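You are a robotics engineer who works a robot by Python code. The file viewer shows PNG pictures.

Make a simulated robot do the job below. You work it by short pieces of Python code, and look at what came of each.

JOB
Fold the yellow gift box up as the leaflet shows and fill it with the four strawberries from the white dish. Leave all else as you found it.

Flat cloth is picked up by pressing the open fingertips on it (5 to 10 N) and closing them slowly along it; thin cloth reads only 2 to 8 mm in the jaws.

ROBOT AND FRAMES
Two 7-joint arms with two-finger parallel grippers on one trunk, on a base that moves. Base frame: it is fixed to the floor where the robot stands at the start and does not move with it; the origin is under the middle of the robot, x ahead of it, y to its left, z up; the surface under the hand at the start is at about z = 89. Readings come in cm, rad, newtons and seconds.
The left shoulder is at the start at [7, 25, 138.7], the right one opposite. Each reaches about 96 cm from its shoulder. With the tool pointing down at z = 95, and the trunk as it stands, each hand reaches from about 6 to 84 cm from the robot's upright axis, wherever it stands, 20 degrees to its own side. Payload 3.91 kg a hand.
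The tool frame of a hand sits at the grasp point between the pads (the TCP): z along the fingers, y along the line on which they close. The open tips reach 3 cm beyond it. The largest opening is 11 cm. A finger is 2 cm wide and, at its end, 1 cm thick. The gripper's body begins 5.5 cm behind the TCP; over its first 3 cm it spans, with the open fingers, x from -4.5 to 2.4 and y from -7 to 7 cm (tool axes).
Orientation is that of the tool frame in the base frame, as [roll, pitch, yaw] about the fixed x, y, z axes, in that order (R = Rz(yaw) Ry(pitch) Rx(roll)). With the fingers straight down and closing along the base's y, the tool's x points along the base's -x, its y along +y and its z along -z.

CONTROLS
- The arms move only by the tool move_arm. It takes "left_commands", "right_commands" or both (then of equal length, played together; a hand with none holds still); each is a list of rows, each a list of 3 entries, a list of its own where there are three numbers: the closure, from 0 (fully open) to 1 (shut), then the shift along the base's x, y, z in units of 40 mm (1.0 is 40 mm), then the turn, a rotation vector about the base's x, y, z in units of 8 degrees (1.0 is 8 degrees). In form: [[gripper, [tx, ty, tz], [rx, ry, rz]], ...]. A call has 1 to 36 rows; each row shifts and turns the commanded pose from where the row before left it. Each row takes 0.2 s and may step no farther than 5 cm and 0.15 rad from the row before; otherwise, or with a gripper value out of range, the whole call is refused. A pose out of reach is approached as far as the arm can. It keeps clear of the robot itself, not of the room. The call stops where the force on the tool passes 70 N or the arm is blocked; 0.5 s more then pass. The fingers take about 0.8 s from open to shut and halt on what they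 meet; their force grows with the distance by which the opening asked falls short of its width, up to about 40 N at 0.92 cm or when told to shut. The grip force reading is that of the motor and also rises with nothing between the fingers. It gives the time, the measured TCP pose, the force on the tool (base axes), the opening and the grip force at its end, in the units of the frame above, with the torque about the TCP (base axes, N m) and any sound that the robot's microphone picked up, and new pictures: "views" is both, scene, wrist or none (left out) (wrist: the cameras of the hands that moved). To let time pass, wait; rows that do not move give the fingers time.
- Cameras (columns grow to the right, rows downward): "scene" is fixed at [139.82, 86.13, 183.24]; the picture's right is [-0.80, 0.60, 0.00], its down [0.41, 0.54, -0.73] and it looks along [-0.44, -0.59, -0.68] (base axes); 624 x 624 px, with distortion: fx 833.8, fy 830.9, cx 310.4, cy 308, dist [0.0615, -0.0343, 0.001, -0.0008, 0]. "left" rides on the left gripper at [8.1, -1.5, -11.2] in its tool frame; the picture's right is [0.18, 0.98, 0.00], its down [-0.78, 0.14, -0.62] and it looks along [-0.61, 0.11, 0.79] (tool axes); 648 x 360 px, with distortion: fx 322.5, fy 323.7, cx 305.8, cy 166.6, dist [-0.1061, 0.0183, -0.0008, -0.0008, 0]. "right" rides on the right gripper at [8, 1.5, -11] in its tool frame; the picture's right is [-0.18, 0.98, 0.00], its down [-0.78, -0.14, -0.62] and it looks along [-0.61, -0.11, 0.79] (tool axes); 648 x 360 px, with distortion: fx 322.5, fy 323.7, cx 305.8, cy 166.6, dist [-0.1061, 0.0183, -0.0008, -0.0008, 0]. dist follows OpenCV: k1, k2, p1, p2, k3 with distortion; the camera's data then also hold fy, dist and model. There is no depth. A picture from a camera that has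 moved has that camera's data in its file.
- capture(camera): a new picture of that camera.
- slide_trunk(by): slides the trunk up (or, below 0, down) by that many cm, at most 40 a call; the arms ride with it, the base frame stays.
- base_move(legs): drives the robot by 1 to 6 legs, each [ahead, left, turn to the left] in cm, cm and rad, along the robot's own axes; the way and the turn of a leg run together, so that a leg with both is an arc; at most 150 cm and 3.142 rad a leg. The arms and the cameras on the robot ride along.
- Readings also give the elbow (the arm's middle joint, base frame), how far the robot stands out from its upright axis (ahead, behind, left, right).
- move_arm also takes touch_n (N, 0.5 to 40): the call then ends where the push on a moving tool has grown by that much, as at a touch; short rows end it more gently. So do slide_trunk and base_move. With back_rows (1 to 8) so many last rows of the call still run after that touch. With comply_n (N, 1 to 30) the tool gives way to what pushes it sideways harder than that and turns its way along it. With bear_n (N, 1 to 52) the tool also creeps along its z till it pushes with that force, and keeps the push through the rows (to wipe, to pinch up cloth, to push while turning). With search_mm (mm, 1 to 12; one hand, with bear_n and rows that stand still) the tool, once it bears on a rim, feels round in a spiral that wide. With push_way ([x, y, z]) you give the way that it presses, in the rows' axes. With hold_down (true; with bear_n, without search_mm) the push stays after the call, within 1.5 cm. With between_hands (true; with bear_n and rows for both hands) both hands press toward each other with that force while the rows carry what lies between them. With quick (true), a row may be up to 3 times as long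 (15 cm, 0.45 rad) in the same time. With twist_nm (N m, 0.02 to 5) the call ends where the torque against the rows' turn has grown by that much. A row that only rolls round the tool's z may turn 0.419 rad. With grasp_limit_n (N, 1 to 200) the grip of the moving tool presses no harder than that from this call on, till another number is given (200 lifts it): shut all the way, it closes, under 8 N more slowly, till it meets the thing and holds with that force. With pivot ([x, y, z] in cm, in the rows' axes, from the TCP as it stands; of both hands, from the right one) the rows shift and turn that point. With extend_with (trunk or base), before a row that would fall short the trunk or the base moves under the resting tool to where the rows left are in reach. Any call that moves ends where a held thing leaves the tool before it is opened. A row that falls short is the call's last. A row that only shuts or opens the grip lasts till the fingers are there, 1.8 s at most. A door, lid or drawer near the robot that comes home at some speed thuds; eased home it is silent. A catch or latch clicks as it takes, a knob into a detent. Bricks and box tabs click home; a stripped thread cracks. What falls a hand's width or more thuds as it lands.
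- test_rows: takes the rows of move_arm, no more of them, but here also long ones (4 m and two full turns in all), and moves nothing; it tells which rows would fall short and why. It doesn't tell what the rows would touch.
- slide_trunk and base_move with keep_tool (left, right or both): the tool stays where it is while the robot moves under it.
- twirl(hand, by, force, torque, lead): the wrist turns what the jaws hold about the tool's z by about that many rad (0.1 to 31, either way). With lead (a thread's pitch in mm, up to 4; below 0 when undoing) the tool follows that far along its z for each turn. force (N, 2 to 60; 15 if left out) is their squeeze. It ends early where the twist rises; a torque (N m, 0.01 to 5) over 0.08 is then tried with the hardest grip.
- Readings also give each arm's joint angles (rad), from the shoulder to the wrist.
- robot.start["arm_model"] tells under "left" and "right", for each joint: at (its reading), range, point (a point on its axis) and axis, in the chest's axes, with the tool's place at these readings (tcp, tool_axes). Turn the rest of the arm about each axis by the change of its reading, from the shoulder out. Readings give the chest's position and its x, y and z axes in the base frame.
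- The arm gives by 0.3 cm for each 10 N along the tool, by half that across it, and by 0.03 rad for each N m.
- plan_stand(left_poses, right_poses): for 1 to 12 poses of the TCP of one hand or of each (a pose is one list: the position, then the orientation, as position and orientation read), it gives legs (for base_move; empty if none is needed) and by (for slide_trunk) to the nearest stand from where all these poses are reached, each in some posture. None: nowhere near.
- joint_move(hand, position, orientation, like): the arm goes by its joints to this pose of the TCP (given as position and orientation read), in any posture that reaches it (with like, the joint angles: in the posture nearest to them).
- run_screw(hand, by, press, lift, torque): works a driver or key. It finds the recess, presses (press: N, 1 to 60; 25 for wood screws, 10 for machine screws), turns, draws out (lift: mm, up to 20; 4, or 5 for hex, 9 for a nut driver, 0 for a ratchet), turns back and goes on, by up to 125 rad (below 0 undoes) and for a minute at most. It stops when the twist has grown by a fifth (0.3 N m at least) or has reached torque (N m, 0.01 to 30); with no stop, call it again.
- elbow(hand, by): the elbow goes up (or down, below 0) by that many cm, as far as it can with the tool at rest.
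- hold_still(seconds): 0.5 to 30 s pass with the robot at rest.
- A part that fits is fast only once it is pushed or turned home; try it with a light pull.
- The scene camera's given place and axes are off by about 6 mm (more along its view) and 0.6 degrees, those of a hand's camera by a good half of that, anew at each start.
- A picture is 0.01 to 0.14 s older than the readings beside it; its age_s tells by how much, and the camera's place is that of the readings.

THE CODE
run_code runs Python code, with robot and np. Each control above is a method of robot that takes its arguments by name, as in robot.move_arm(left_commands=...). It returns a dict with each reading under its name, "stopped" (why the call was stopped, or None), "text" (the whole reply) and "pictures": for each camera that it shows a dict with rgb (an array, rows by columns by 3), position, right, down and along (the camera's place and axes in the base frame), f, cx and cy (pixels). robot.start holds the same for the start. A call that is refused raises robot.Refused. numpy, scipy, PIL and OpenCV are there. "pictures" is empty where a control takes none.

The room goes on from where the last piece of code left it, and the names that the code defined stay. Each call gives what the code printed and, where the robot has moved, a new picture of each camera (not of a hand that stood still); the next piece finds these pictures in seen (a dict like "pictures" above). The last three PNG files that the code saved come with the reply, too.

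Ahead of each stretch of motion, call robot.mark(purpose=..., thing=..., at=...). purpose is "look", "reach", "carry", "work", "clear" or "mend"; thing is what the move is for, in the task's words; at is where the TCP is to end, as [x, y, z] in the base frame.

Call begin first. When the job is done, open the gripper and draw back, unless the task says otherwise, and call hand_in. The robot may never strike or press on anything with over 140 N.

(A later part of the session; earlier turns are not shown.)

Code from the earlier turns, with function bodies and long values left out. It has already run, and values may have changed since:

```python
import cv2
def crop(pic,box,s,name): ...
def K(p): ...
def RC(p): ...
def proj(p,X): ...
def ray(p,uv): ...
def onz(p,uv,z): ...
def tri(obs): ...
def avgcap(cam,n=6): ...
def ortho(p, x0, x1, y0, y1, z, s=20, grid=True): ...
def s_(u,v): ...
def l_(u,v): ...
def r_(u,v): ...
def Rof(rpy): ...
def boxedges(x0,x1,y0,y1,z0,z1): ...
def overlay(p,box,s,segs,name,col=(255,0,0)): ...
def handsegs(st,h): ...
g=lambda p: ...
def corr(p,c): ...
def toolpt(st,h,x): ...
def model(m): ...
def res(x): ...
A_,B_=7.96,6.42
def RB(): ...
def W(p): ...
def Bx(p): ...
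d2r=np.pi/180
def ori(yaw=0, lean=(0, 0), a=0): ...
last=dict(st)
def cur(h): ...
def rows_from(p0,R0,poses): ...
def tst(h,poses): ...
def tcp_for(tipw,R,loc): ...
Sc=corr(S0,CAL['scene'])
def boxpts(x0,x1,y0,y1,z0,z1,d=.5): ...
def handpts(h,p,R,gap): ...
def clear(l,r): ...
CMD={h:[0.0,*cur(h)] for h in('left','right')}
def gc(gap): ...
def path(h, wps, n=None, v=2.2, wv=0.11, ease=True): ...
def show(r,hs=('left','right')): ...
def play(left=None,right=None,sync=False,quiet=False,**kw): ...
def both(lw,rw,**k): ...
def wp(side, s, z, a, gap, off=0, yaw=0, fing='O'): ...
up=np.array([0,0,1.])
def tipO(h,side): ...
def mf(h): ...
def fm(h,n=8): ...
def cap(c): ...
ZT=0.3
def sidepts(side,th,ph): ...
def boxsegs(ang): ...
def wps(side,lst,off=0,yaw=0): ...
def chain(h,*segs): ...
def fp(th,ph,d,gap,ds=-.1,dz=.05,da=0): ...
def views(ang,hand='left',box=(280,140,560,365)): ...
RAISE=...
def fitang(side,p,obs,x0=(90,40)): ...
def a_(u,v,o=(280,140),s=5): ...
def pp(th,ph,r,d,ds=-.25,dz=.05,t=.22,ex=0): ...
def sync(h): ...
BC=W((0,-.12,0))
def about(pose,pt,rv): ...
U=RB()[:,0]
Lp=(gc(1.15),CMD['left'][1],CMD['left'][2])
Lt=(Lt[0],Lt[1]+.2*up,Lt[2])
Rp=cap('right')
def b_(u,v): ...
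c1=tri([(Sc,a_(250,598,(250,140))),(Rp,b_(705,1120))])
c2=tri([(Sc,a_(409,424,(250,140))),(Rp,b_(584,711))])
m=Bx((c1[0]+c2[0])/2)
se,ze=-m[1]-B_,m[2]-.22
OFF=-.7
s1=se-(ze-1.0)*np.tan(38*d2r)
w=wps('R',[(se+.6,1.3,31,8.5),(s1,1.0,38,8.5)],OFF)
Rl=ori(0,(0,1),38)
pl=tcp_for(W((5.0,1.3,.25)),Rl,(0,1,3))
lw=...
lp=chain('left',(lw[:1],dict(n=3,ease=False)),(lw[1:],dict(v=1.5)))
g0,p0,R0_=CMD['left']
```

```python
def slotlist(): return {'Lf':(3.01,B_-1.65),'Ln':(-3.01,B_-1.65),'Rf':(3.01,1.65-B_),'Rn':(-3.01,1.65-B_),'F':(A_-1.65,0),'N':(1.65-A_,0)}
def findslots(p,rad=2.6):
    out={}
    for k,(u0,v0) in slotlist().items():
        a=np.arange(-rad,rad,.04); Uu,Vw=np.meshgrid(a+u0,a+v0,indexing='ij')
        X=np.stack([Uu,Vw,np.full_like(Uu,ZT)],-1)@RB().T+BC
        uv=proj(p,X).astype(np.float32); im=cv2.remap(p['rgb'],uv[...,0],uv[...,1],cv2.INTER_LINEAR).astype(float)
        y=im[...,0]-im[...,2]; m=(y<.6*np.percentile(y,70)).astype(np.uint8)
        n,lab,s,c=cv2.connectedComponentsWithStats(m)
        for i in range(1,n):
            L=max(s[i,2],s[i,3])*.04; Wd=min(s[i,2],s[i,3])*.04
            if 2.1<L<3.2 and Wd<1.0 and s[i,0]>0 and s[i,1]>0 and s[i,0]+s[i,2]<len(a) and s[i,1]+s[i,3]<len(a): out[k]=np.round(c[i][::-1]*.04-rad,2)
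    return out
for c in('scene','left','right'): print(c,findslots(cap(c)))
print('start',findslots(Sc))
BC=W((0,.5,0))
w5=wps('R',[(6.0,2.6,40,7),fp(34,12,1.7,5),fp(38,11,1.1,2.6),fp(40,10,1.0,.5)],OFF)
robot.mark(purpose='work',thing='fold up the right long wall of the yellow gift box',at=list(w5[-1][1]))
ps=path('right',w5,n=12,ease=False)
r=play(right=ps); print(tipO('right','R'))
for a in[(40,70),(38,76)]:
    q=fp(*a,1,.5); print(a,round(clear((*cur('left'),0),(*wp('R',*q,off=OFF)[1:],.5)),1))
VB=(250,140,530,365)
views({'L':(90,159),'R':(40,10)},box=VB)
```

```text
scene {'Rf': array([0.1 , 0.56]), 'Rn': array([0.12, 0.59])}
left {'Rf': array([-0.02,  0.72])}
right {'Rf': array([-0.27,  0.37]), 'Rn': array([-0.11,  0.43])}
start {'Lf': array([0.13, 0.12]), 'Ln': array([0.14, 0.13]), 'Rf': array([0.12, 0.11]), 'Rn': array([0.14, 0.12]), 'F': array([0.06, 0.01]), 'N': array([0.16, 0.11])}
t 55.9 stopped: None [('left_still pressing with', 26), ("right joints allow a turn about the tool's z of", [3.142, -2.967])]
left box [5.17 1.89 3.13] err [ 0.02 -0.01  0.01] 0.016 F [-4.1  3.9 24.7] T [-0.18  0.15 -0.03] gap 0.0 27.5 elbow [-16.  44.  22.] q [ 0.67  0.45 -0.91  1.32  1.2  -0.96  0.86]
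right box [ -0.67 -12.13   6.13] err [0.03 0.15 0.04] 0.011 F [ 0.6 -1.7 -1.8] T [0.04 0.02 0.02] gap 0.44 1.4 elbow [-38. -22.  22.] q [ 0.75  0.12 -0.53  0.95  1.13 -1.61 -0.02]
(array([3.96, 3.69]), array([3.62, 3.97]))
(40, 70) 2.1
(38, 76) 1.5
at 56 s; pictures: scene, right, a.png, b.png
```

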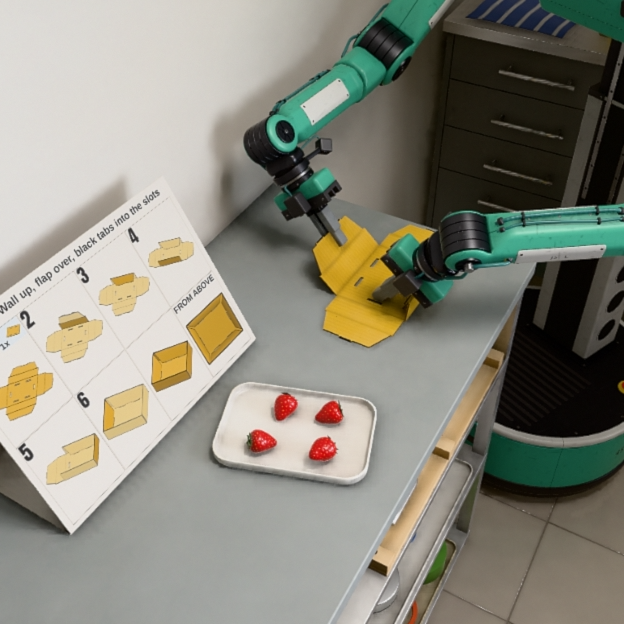

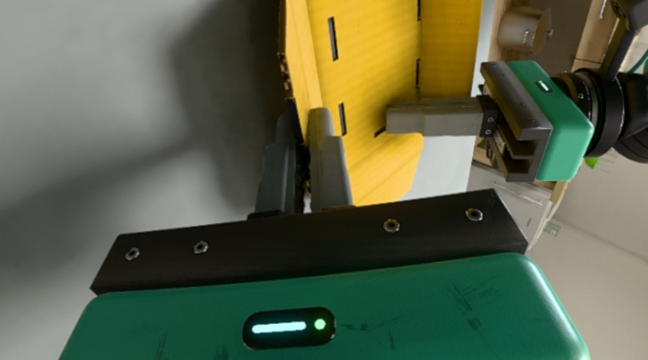

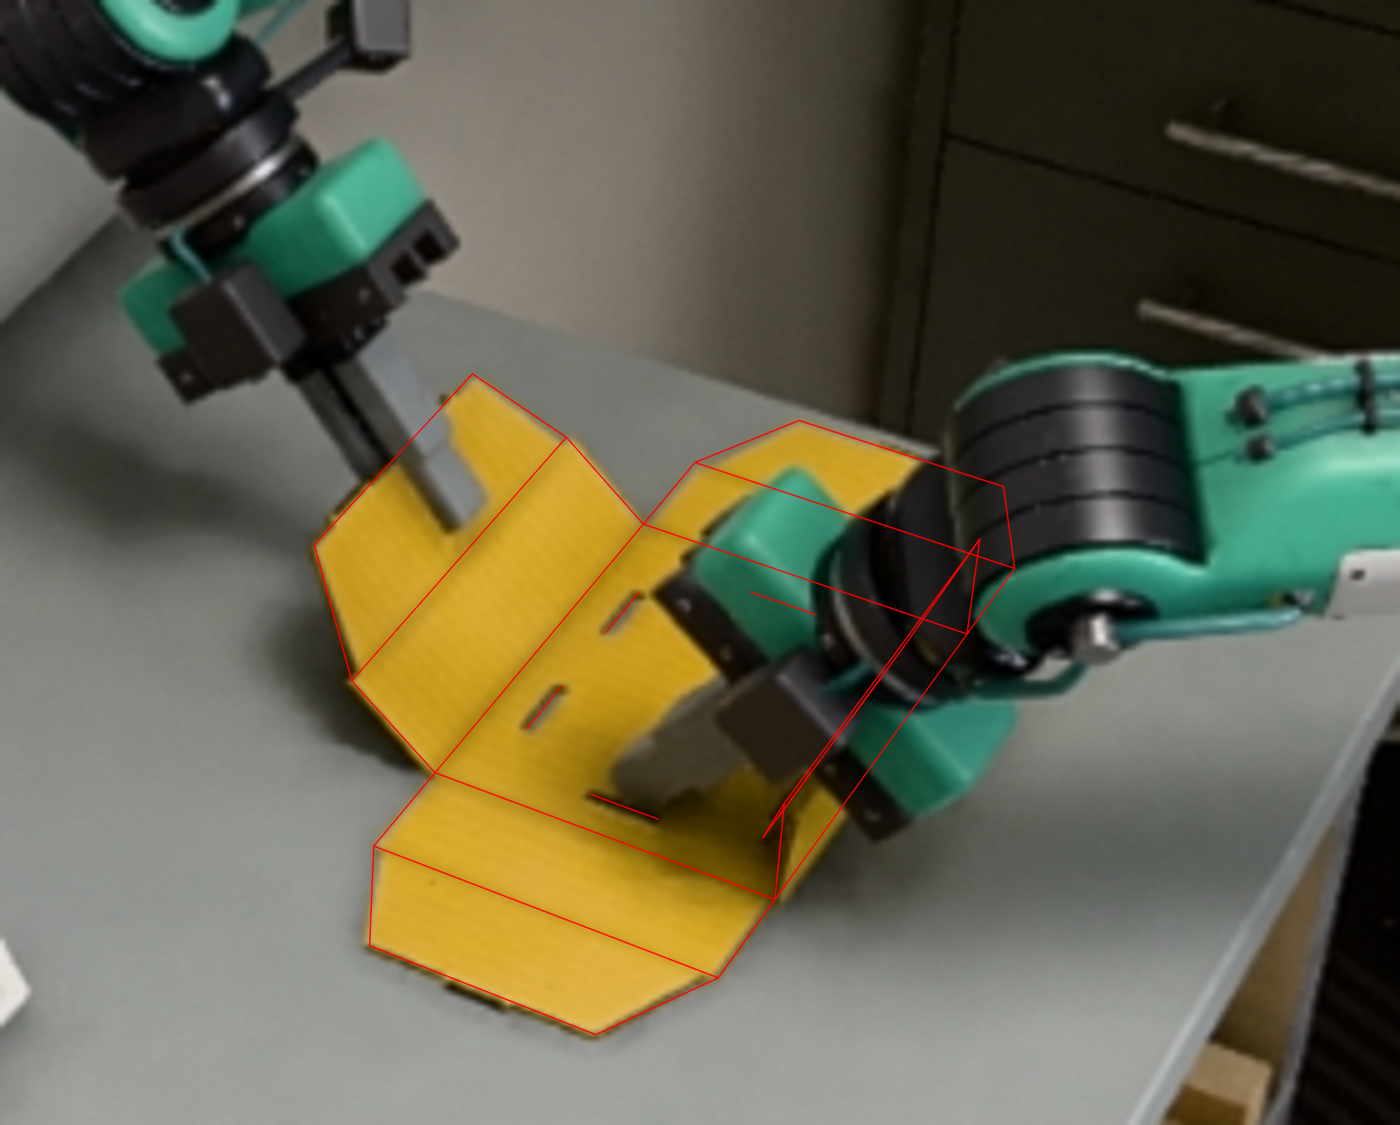

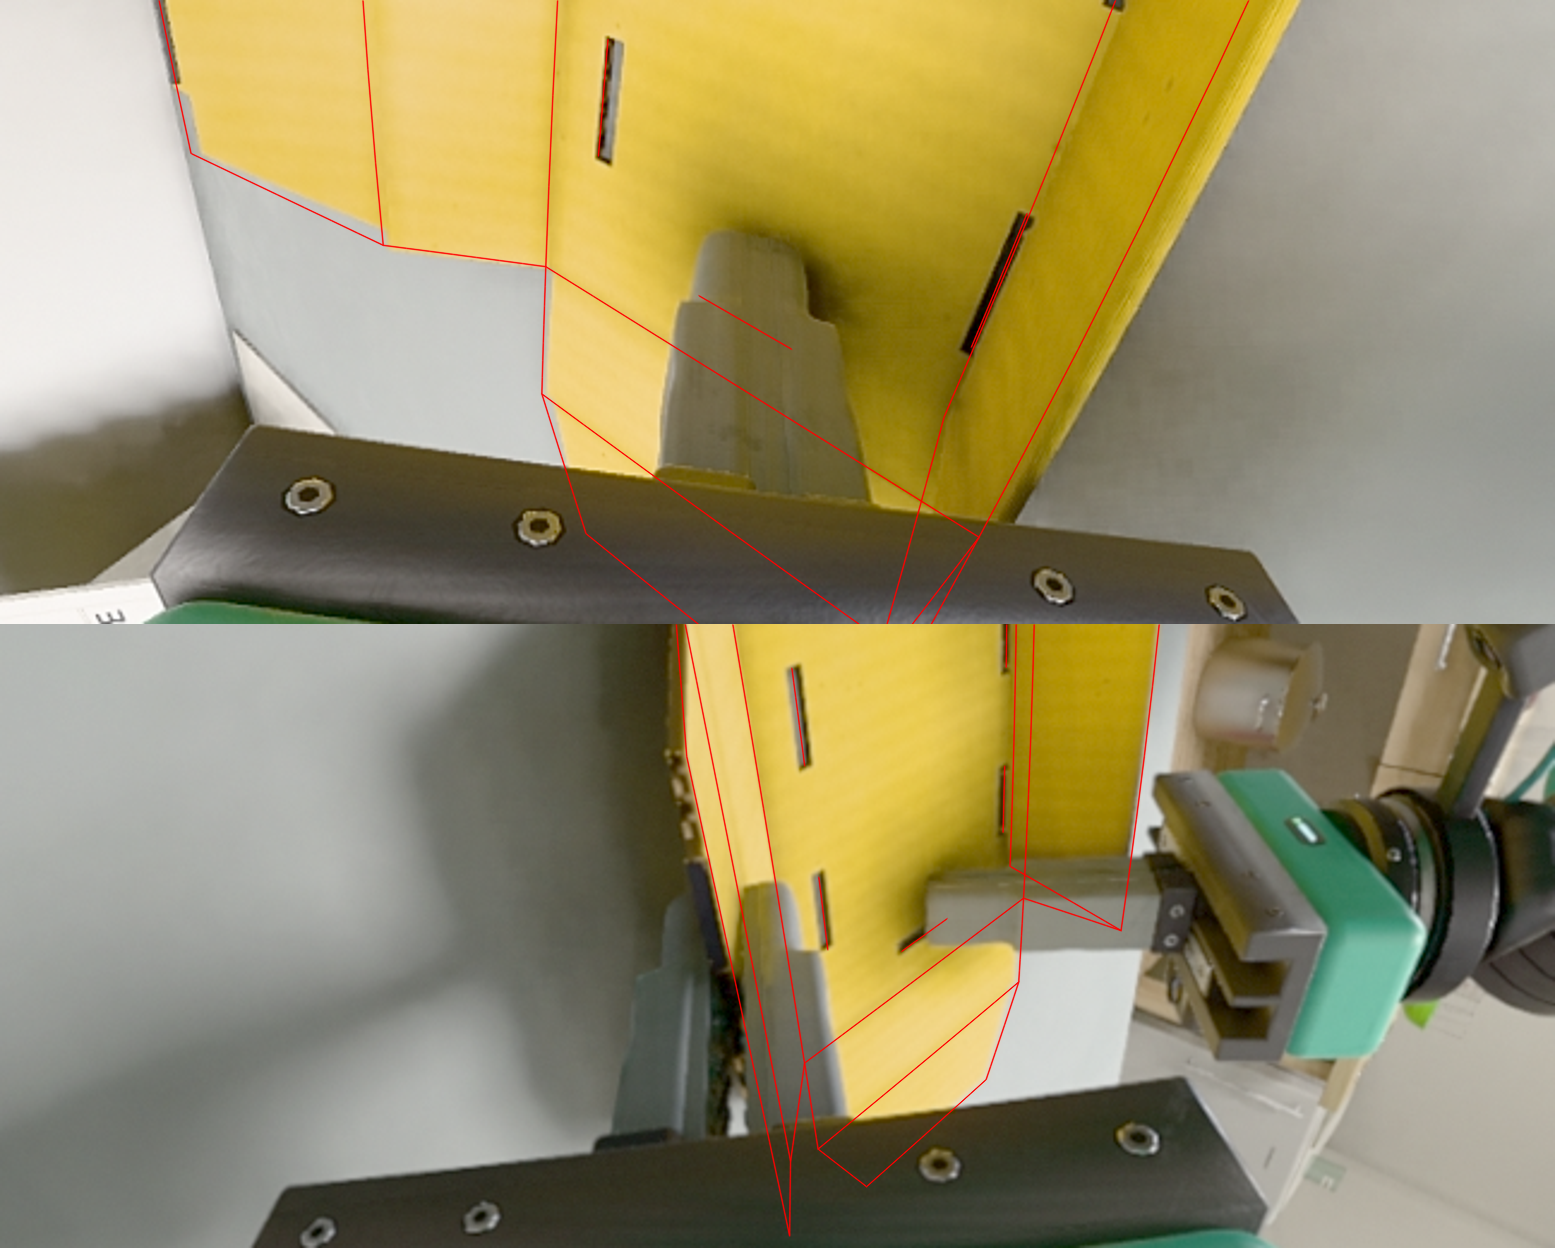

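```python
def sh(lst,ds=0,dz=0): return [(a[0]+ds,a[1]+dz,a[2],a[3]) for a in lst]
def tr(h,ps): return robot.test_rows(**{h+'_commands':rows_from(CMD[h][1],CMD[h][2],ps)})['text']
w6=wps('R',[fp(th,ph_,1.0,.5,ds=.1) for th,ph_ in ((40,20),(40,35),(39,50),(39,63),(38,75))],OFF)
w7=wps('R',sh([(3.35,4.1,-17,2.2)]+RAISE[1:],.35),OFF)
ps=chain('right',(w6,dict(n=12)),(w7,dict(v=.7,wv=.1,ease=False)))
t=tr('right',ps); print(len(ps),t)
if t.startswith('every'):
    robot.mark(purpose='work',thing='crease the right long flap and stand its wall up',at=list(ps[-1][1]))
    r=play(right=ps[:12],quiet=True); print(tipO('right','R'),RB().T@r['right_contact_force'],r['stopped'],r['right_joint angles'])
    overlay(cap('scene'),VB,4,boxsegs({'L':(90,159),'R':(38,73)}),'c.png')
    if not r['stopped']:
        r=play(right=ps[12:]); print(tipO('right','R'))
    views({'L':(90,159),'R':(99,33)},box=VB)
```

```text
24 every row is in reach
(array([3.34, 4.  ]), array([2.86, 3.79])) [-3.615 -0.88   0.8  ] None [0.871, 0.017, -1.1, 1.127, 0.405, -1.784, 0.485]
t 62.0 stopped: None [('left_still pressing with', 26), ("right joints allow a turn about the tool's z of", [2.967, -3.142])]
left box [5.16 1.84 2.96] err [ 0.01 -0.06 -0.16] 0.017 F [-3.3  3.3 25.1] T [-0.17  0.09 -0.08] gap 0.0 27.2 elbow [-16.  44.  22.] q [ 0.67  0.45 -0.91  1.32  1.2  -0.95  0.85]
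right box [-0.39 -5.72  7.82] err [ 0.31 -0.29 -0.03] 0.013 F [ 0.1 -5.6  1.3] T [-0.21  0.02  0.  ] gap 6.07 1.5 elbow [-38. -20.  21.] q [ 0.73  0.07 -0.6   1.08  1.07 -1.59  0.14]
(array([-0.04,  3.6 ]), array([-4.92,  7.21]))
at 62 s; pictures: scene, right, c.png, a.png, b.png
```

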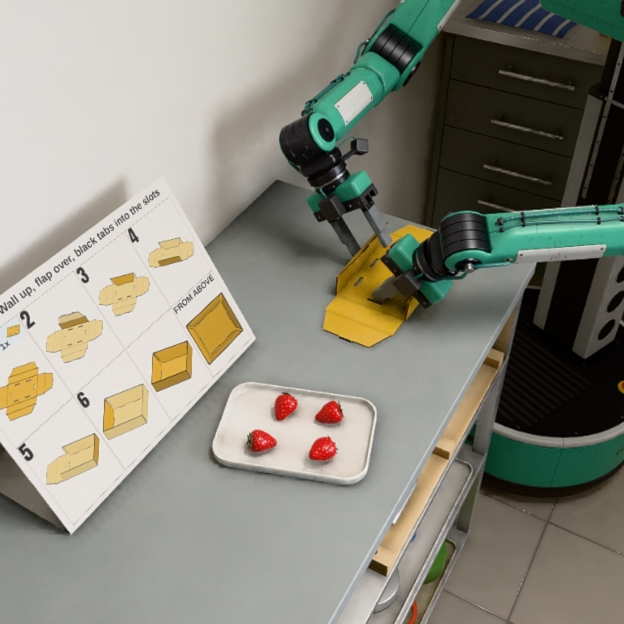

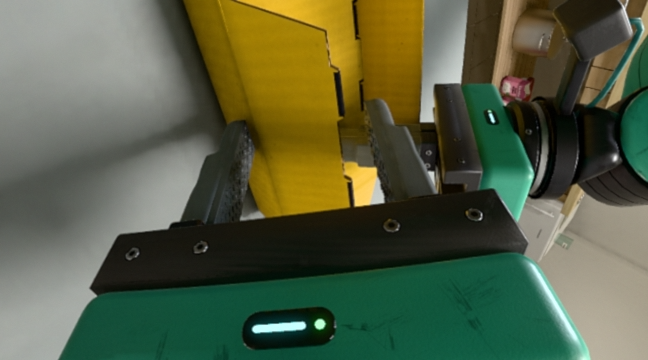

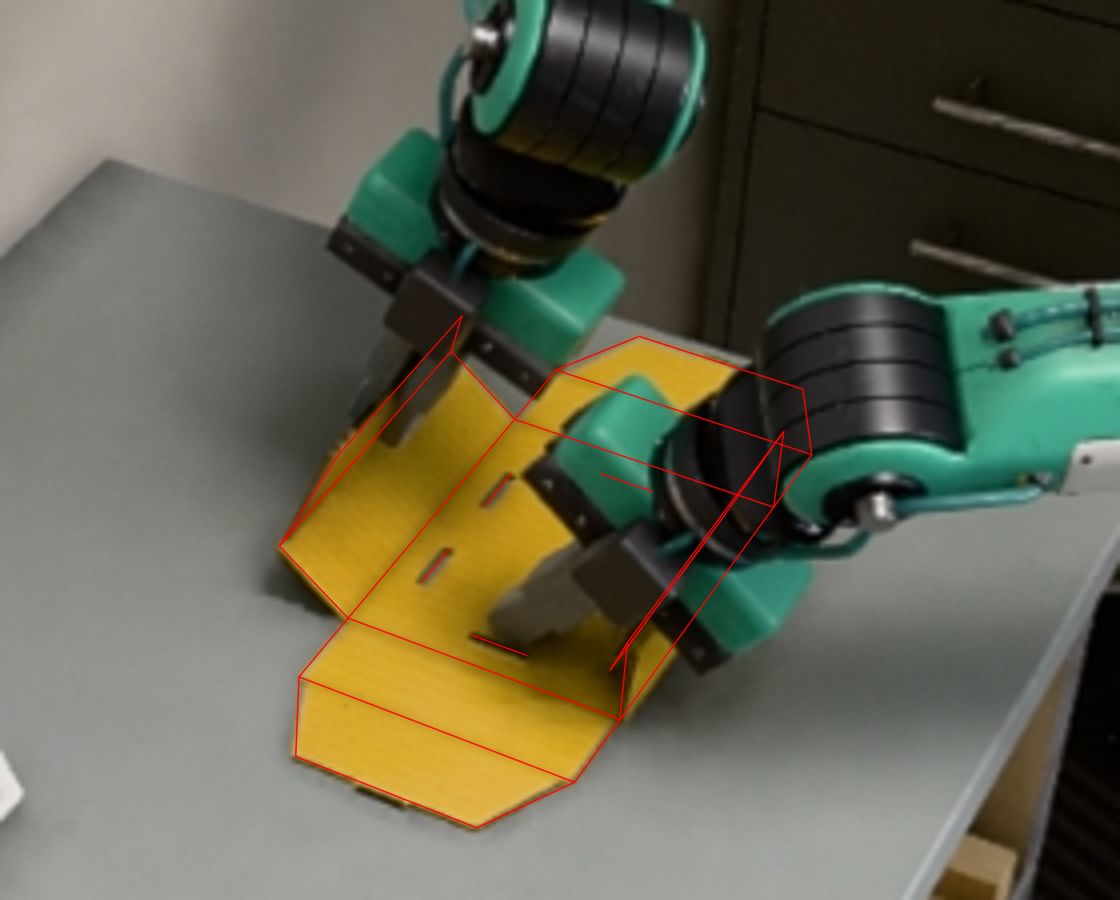

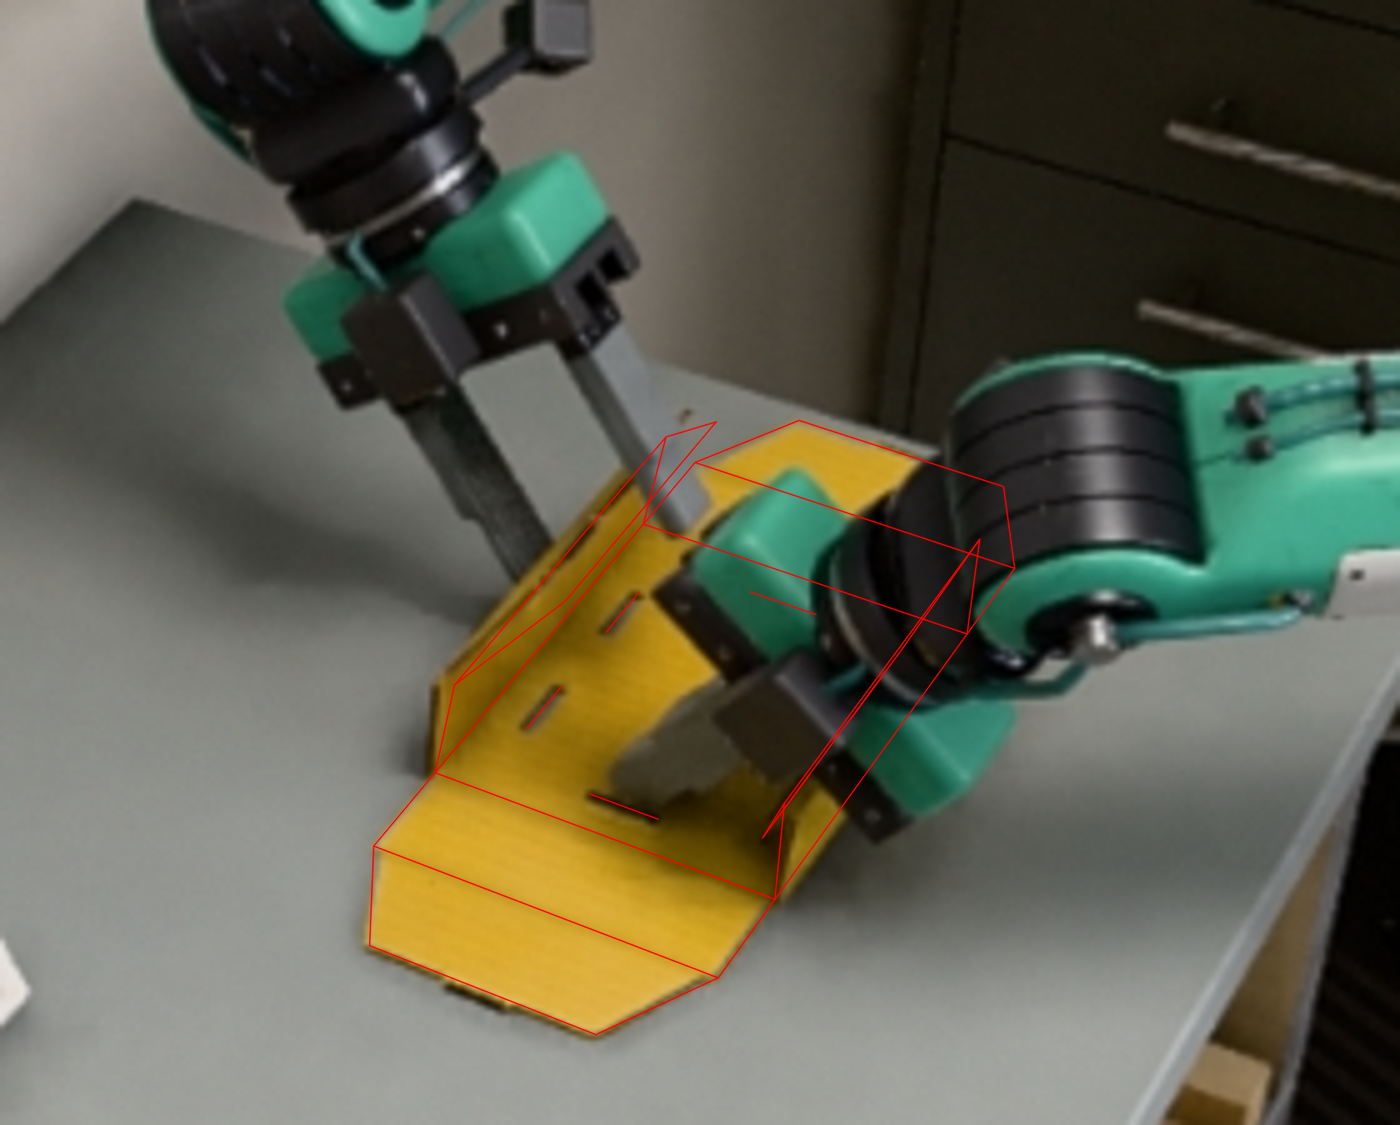

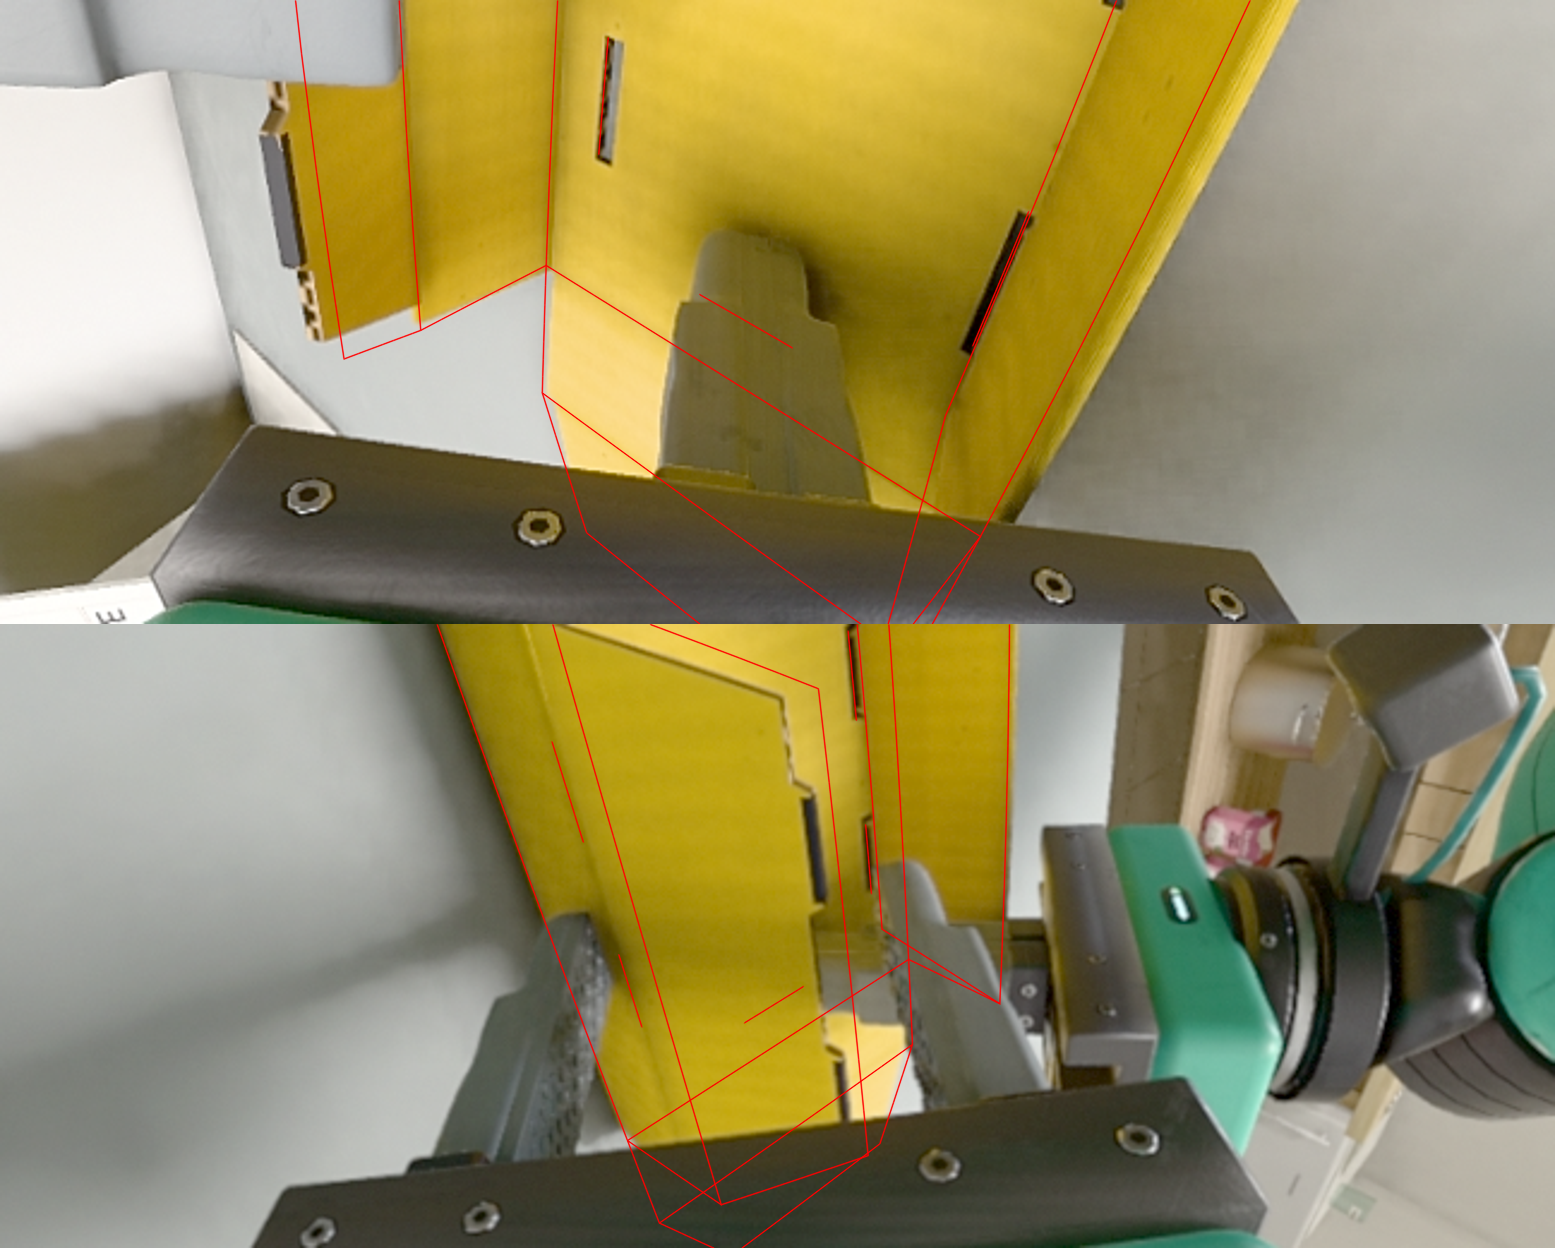

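```python
k=dict(ds=-.15,dz=0); k2=dict(ds=.05,dz=-.1)
OV=[(-.85,3.65,57,5.9),(-.8,3.65,64,4.7),pp(99,45,3.3,3.7),pp(97,65,3.3,3.65,**k),pp(94,85,3.2,3.6,**k)]
DN=[pp(91,105,2.9,3.5,**k2),pp(88,122,2.3,3.45,**k2),pp(86,138,1.6,3.45,**k2),pp(86,148,1.3,3.45,**k2)]
w8=wps('R',OV,OFF); w9=wps('R',DN,OFF)
ps=chain('right',(w8[:1],dict(n=4,ease=False)),(w8[1:2],dict(n=3,ease=False)),(w8[2:5],dict(n=8,ease=False)),(w9,dict(n=10,ease=False)))
t=tr('right',ps); print(t,min(clear((*cur('left'),0),(p,R,11*(1-g_))) for g_,p,R in ps))
if t.startswith('every'):
    robot.mark(purpose='work',thing='fold the right long flap over into the box',at=list(ps[-1][1]))
    r=play(right=ps[:15],quiet=True); F=RB().T@r['right_contact_force']; print(tipO('right','R'),F,r['stopped'])
    overlay(g(cap('left')),(0,0,400,260),3,boxsegs({'L':(90,159),'R':(94,85)}),'c.png')
    if F[2]>2 and not r['stopped']:
        r=play(right=ps[15:]); print(tipO('right','R'))
    views({'L':(90,159),'R':(86,148)},box=VB)
```

```text
every row is in reach 2.412537616543861
(array([-0.17,  3.76]), array([-4.11,  5.14])) [-0.455  2.03   4.5  ] None
t 67.9 stopped: None [('left_still pressing with', 26), ("right joints allow a turn about the tool's z of", [2.967, -3.491])]
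left box [5.16 1.85 2.96] err [ 0.01 -0.05 -0.16] 0.022 F [-2.6  1.1 26.1] T [-0.26  0.08 -0.01] gap 0.0 27.3 elbow [-16.  44.  22.] q [ 0.67  0.45 -0.9   1.32  1.2  -0.95  0.85]
right box [-0.36 -5.98  4.72] err [0.34 0.15 0.1 ] 0.005 F [0.7 0.2 5.3] T [ 0.05 -0.   -0.01] gap 2.07 1.3 elbow [-36. -19.  22.] q [ 0.78  0.05 -0.84  1.11  0.73 -1.6   0.32]
(array([0.13, 1.6 ]), array([-1.92,  1.91]))
at 68 s; pictures: scene, right, c.png, a.png, b.png
```

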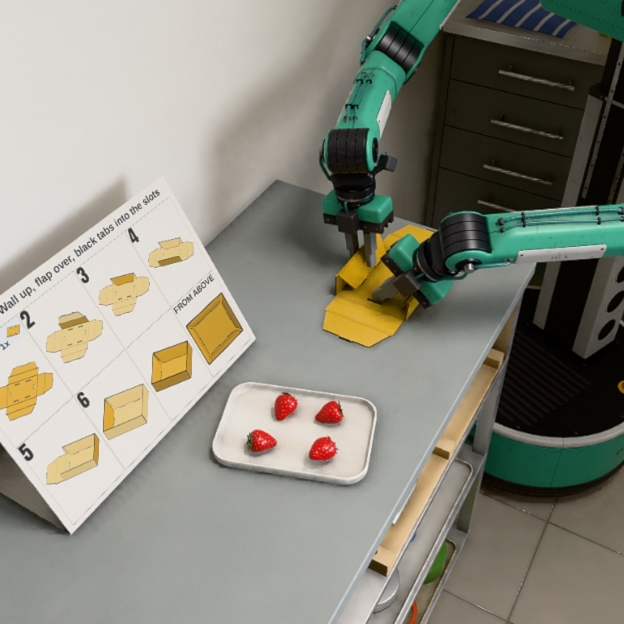

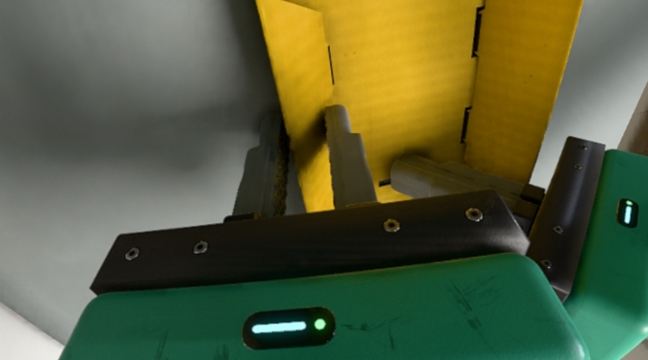

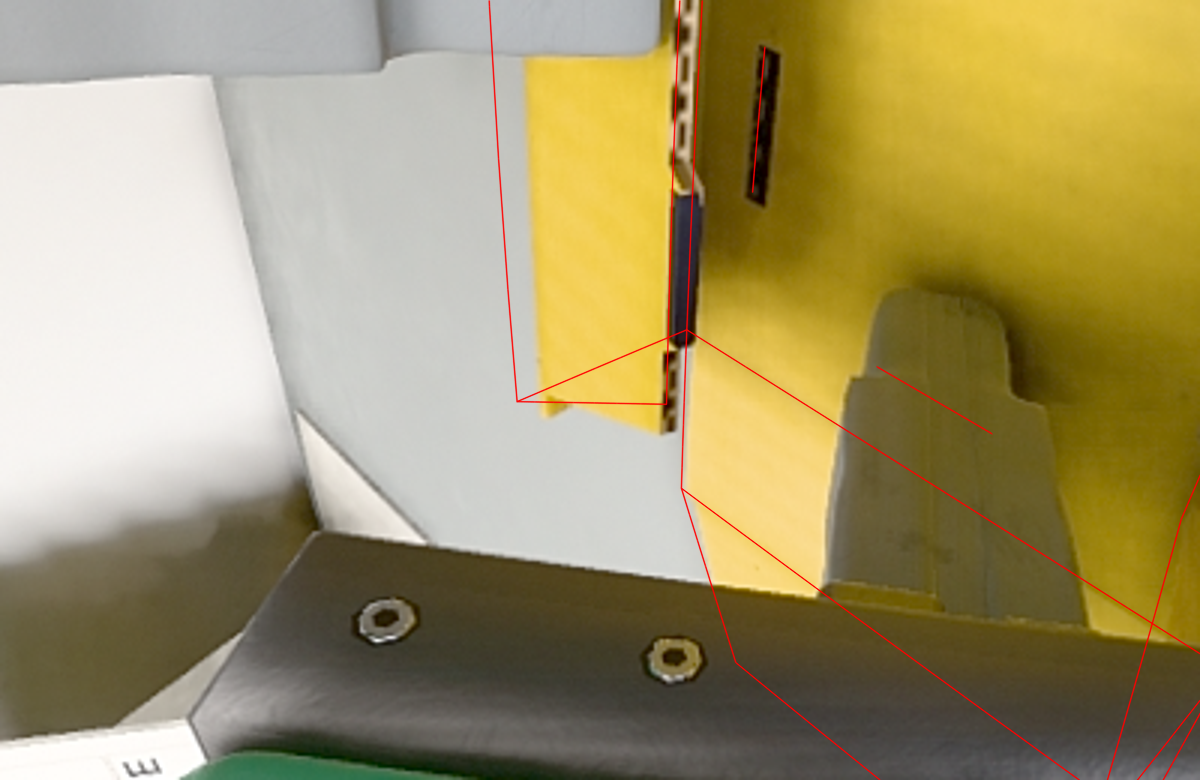

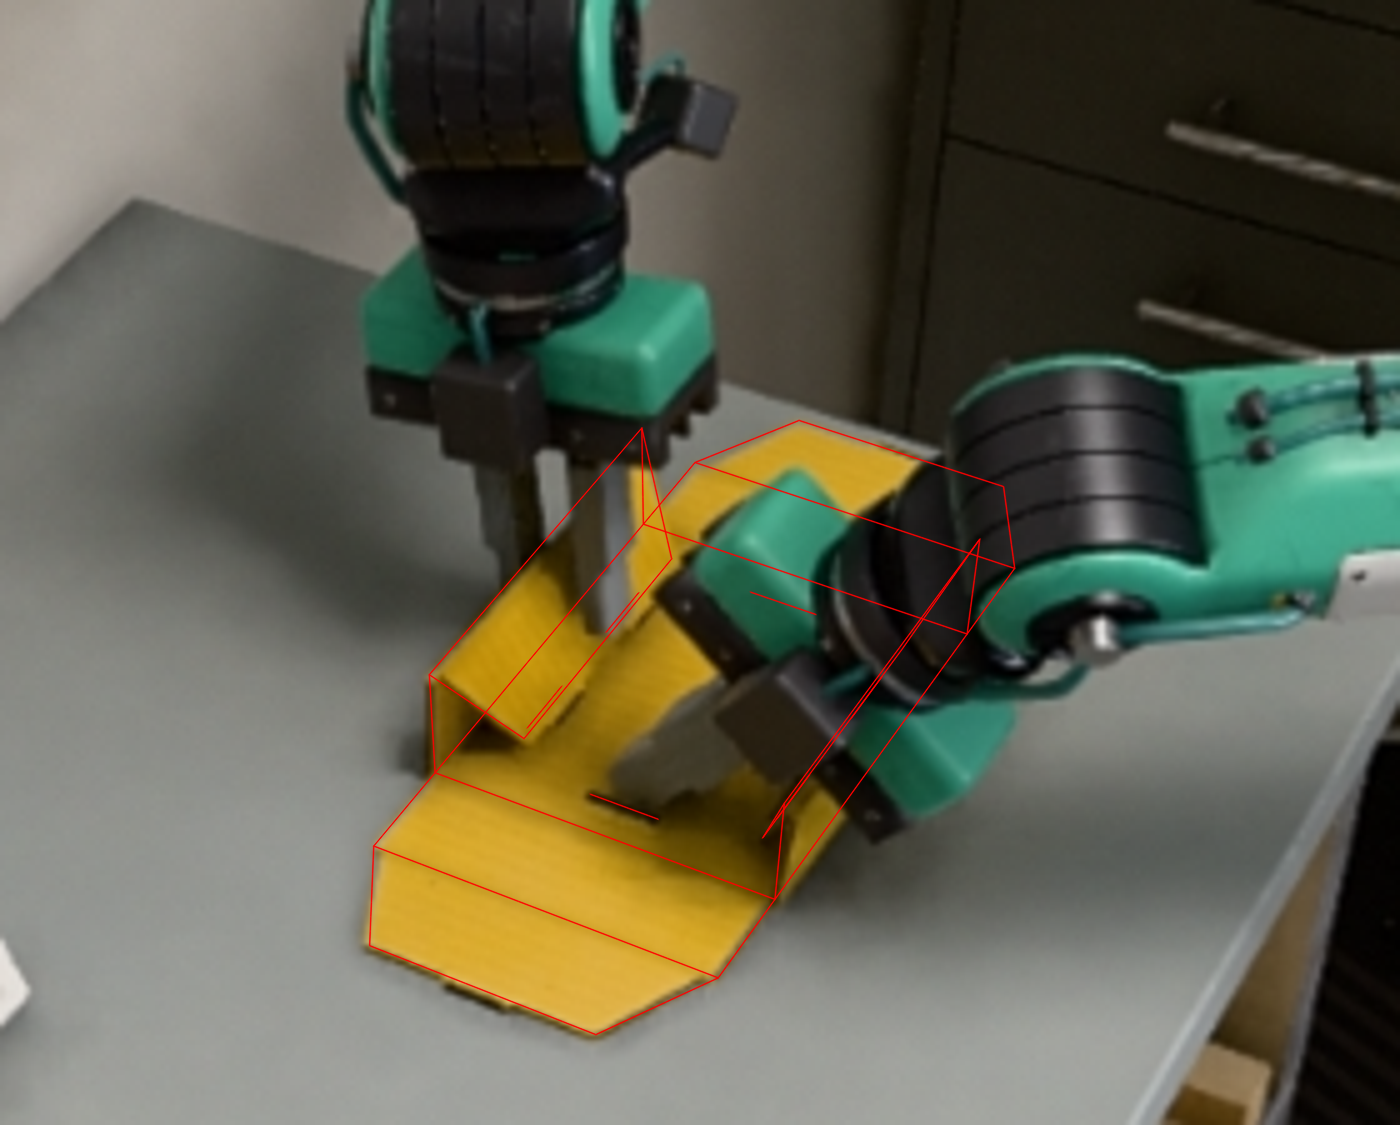

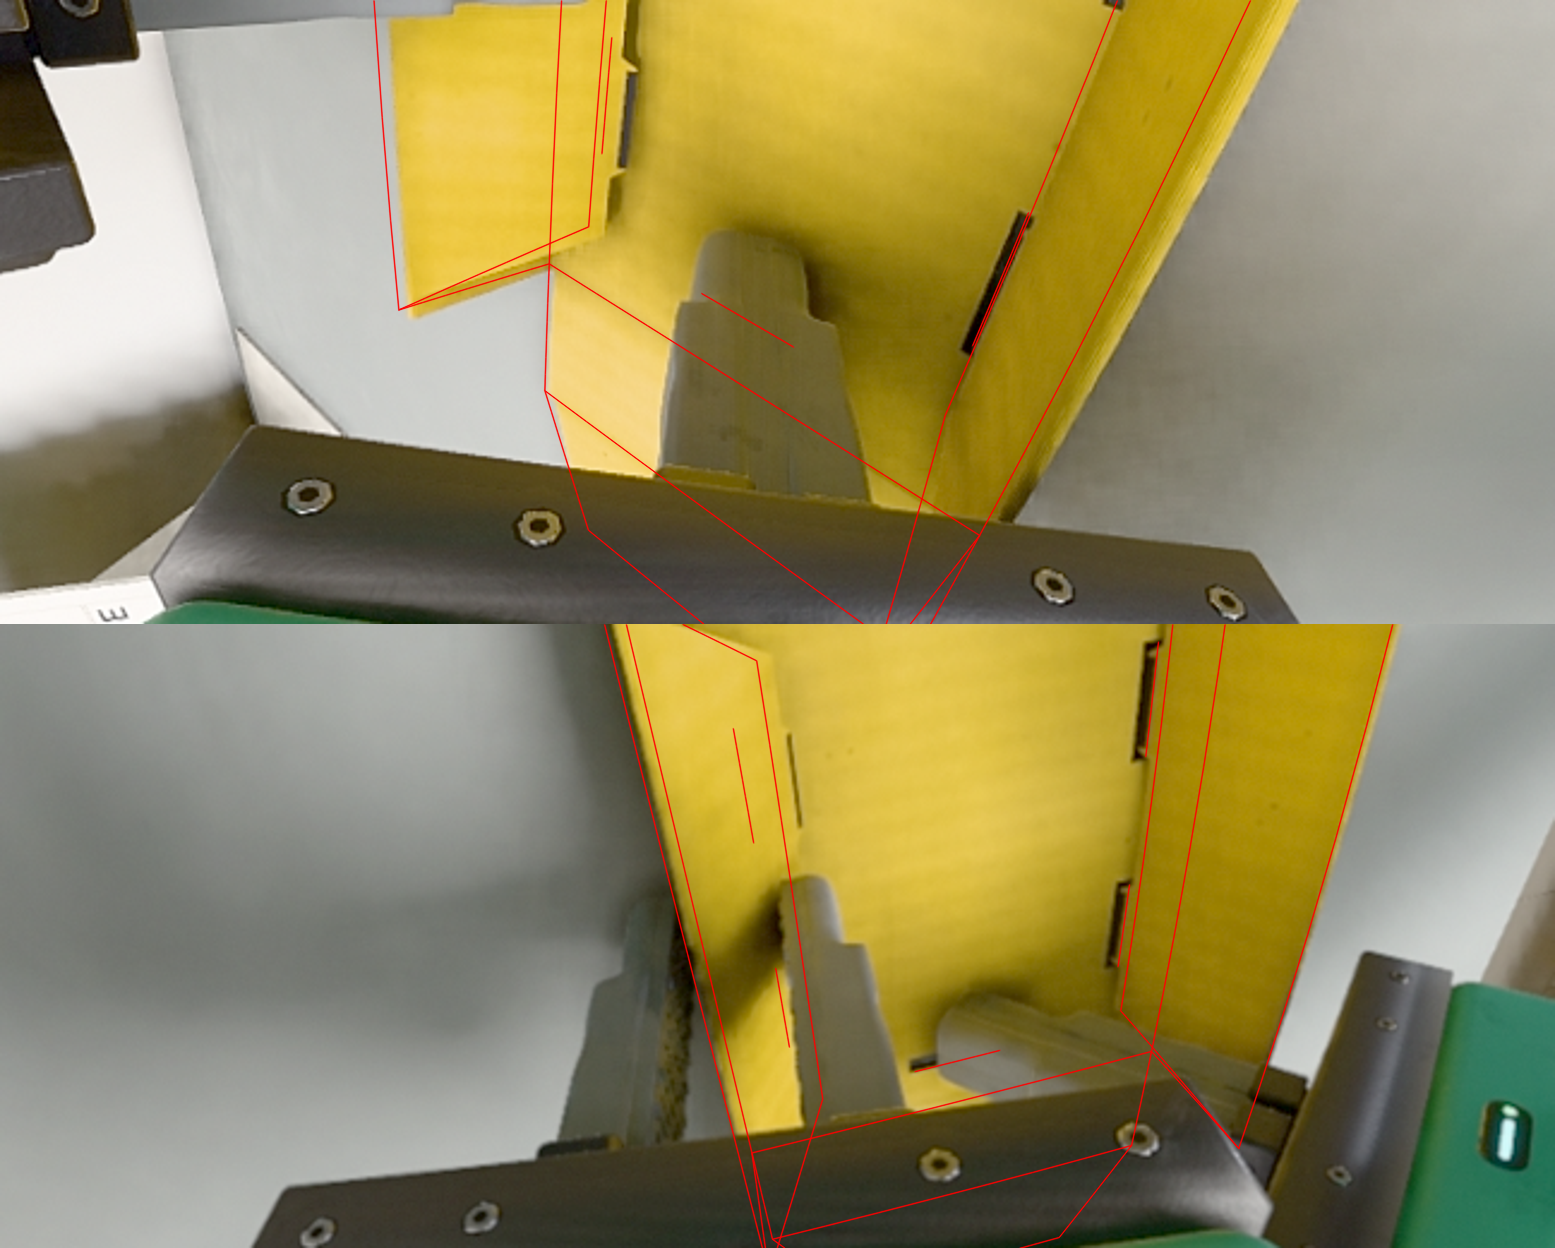

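```python
w10=wps('R',[(.5,1.42,3.5,1.55)],OFF)
robot.mark(purpose='work',thing='press the black tabs of the right long flap into the slots',at=list(w10[-1][1]))
ps=path('right',w10,n=4,ease=False)
r=play(right=ps+[ps[-1]]); print(tipO('right','R'))
if r['stopped']: sync('right')
views({'L':(90,159),'R':(90,159)},box=VB)
crop(g(cap('left')),(120,0,320,160),6,'c.png');
```

```text
t 69.1 stopped: None [('left_still pressing with', 26), ("right joints allow a turn about the tool's z of", [2.793, -3.491])]
left box [5.17 1.85 2.96] err [ 0.02 -0.05 -0.16] 0.022 F [-2.8  0.6 25.8] T [-0.24  0.12 -0.05] gap 0.0 27.9 elbow [-16.  44.  22.] q [ 0.67  0.45 -0.9   1.32  1.2  -0.95  0.85]
right box [-0.46 -6.1   4.7 ] err [0.24 0.23 0.24] 0.01 F [1.9 0.6 3. ] T [ 0.1  -0.04 -0.05] gap 1.61 1.7 elbow [-36. -19.  22.] q [ 0.79  0.05 -0.88  1.13  0.66 -1.62  0.36]
(array([0.29, 1.65]), array([-1.32,  1.76]))
at 69 s; pictures: scene, right, a.png, b.png, c.png
```

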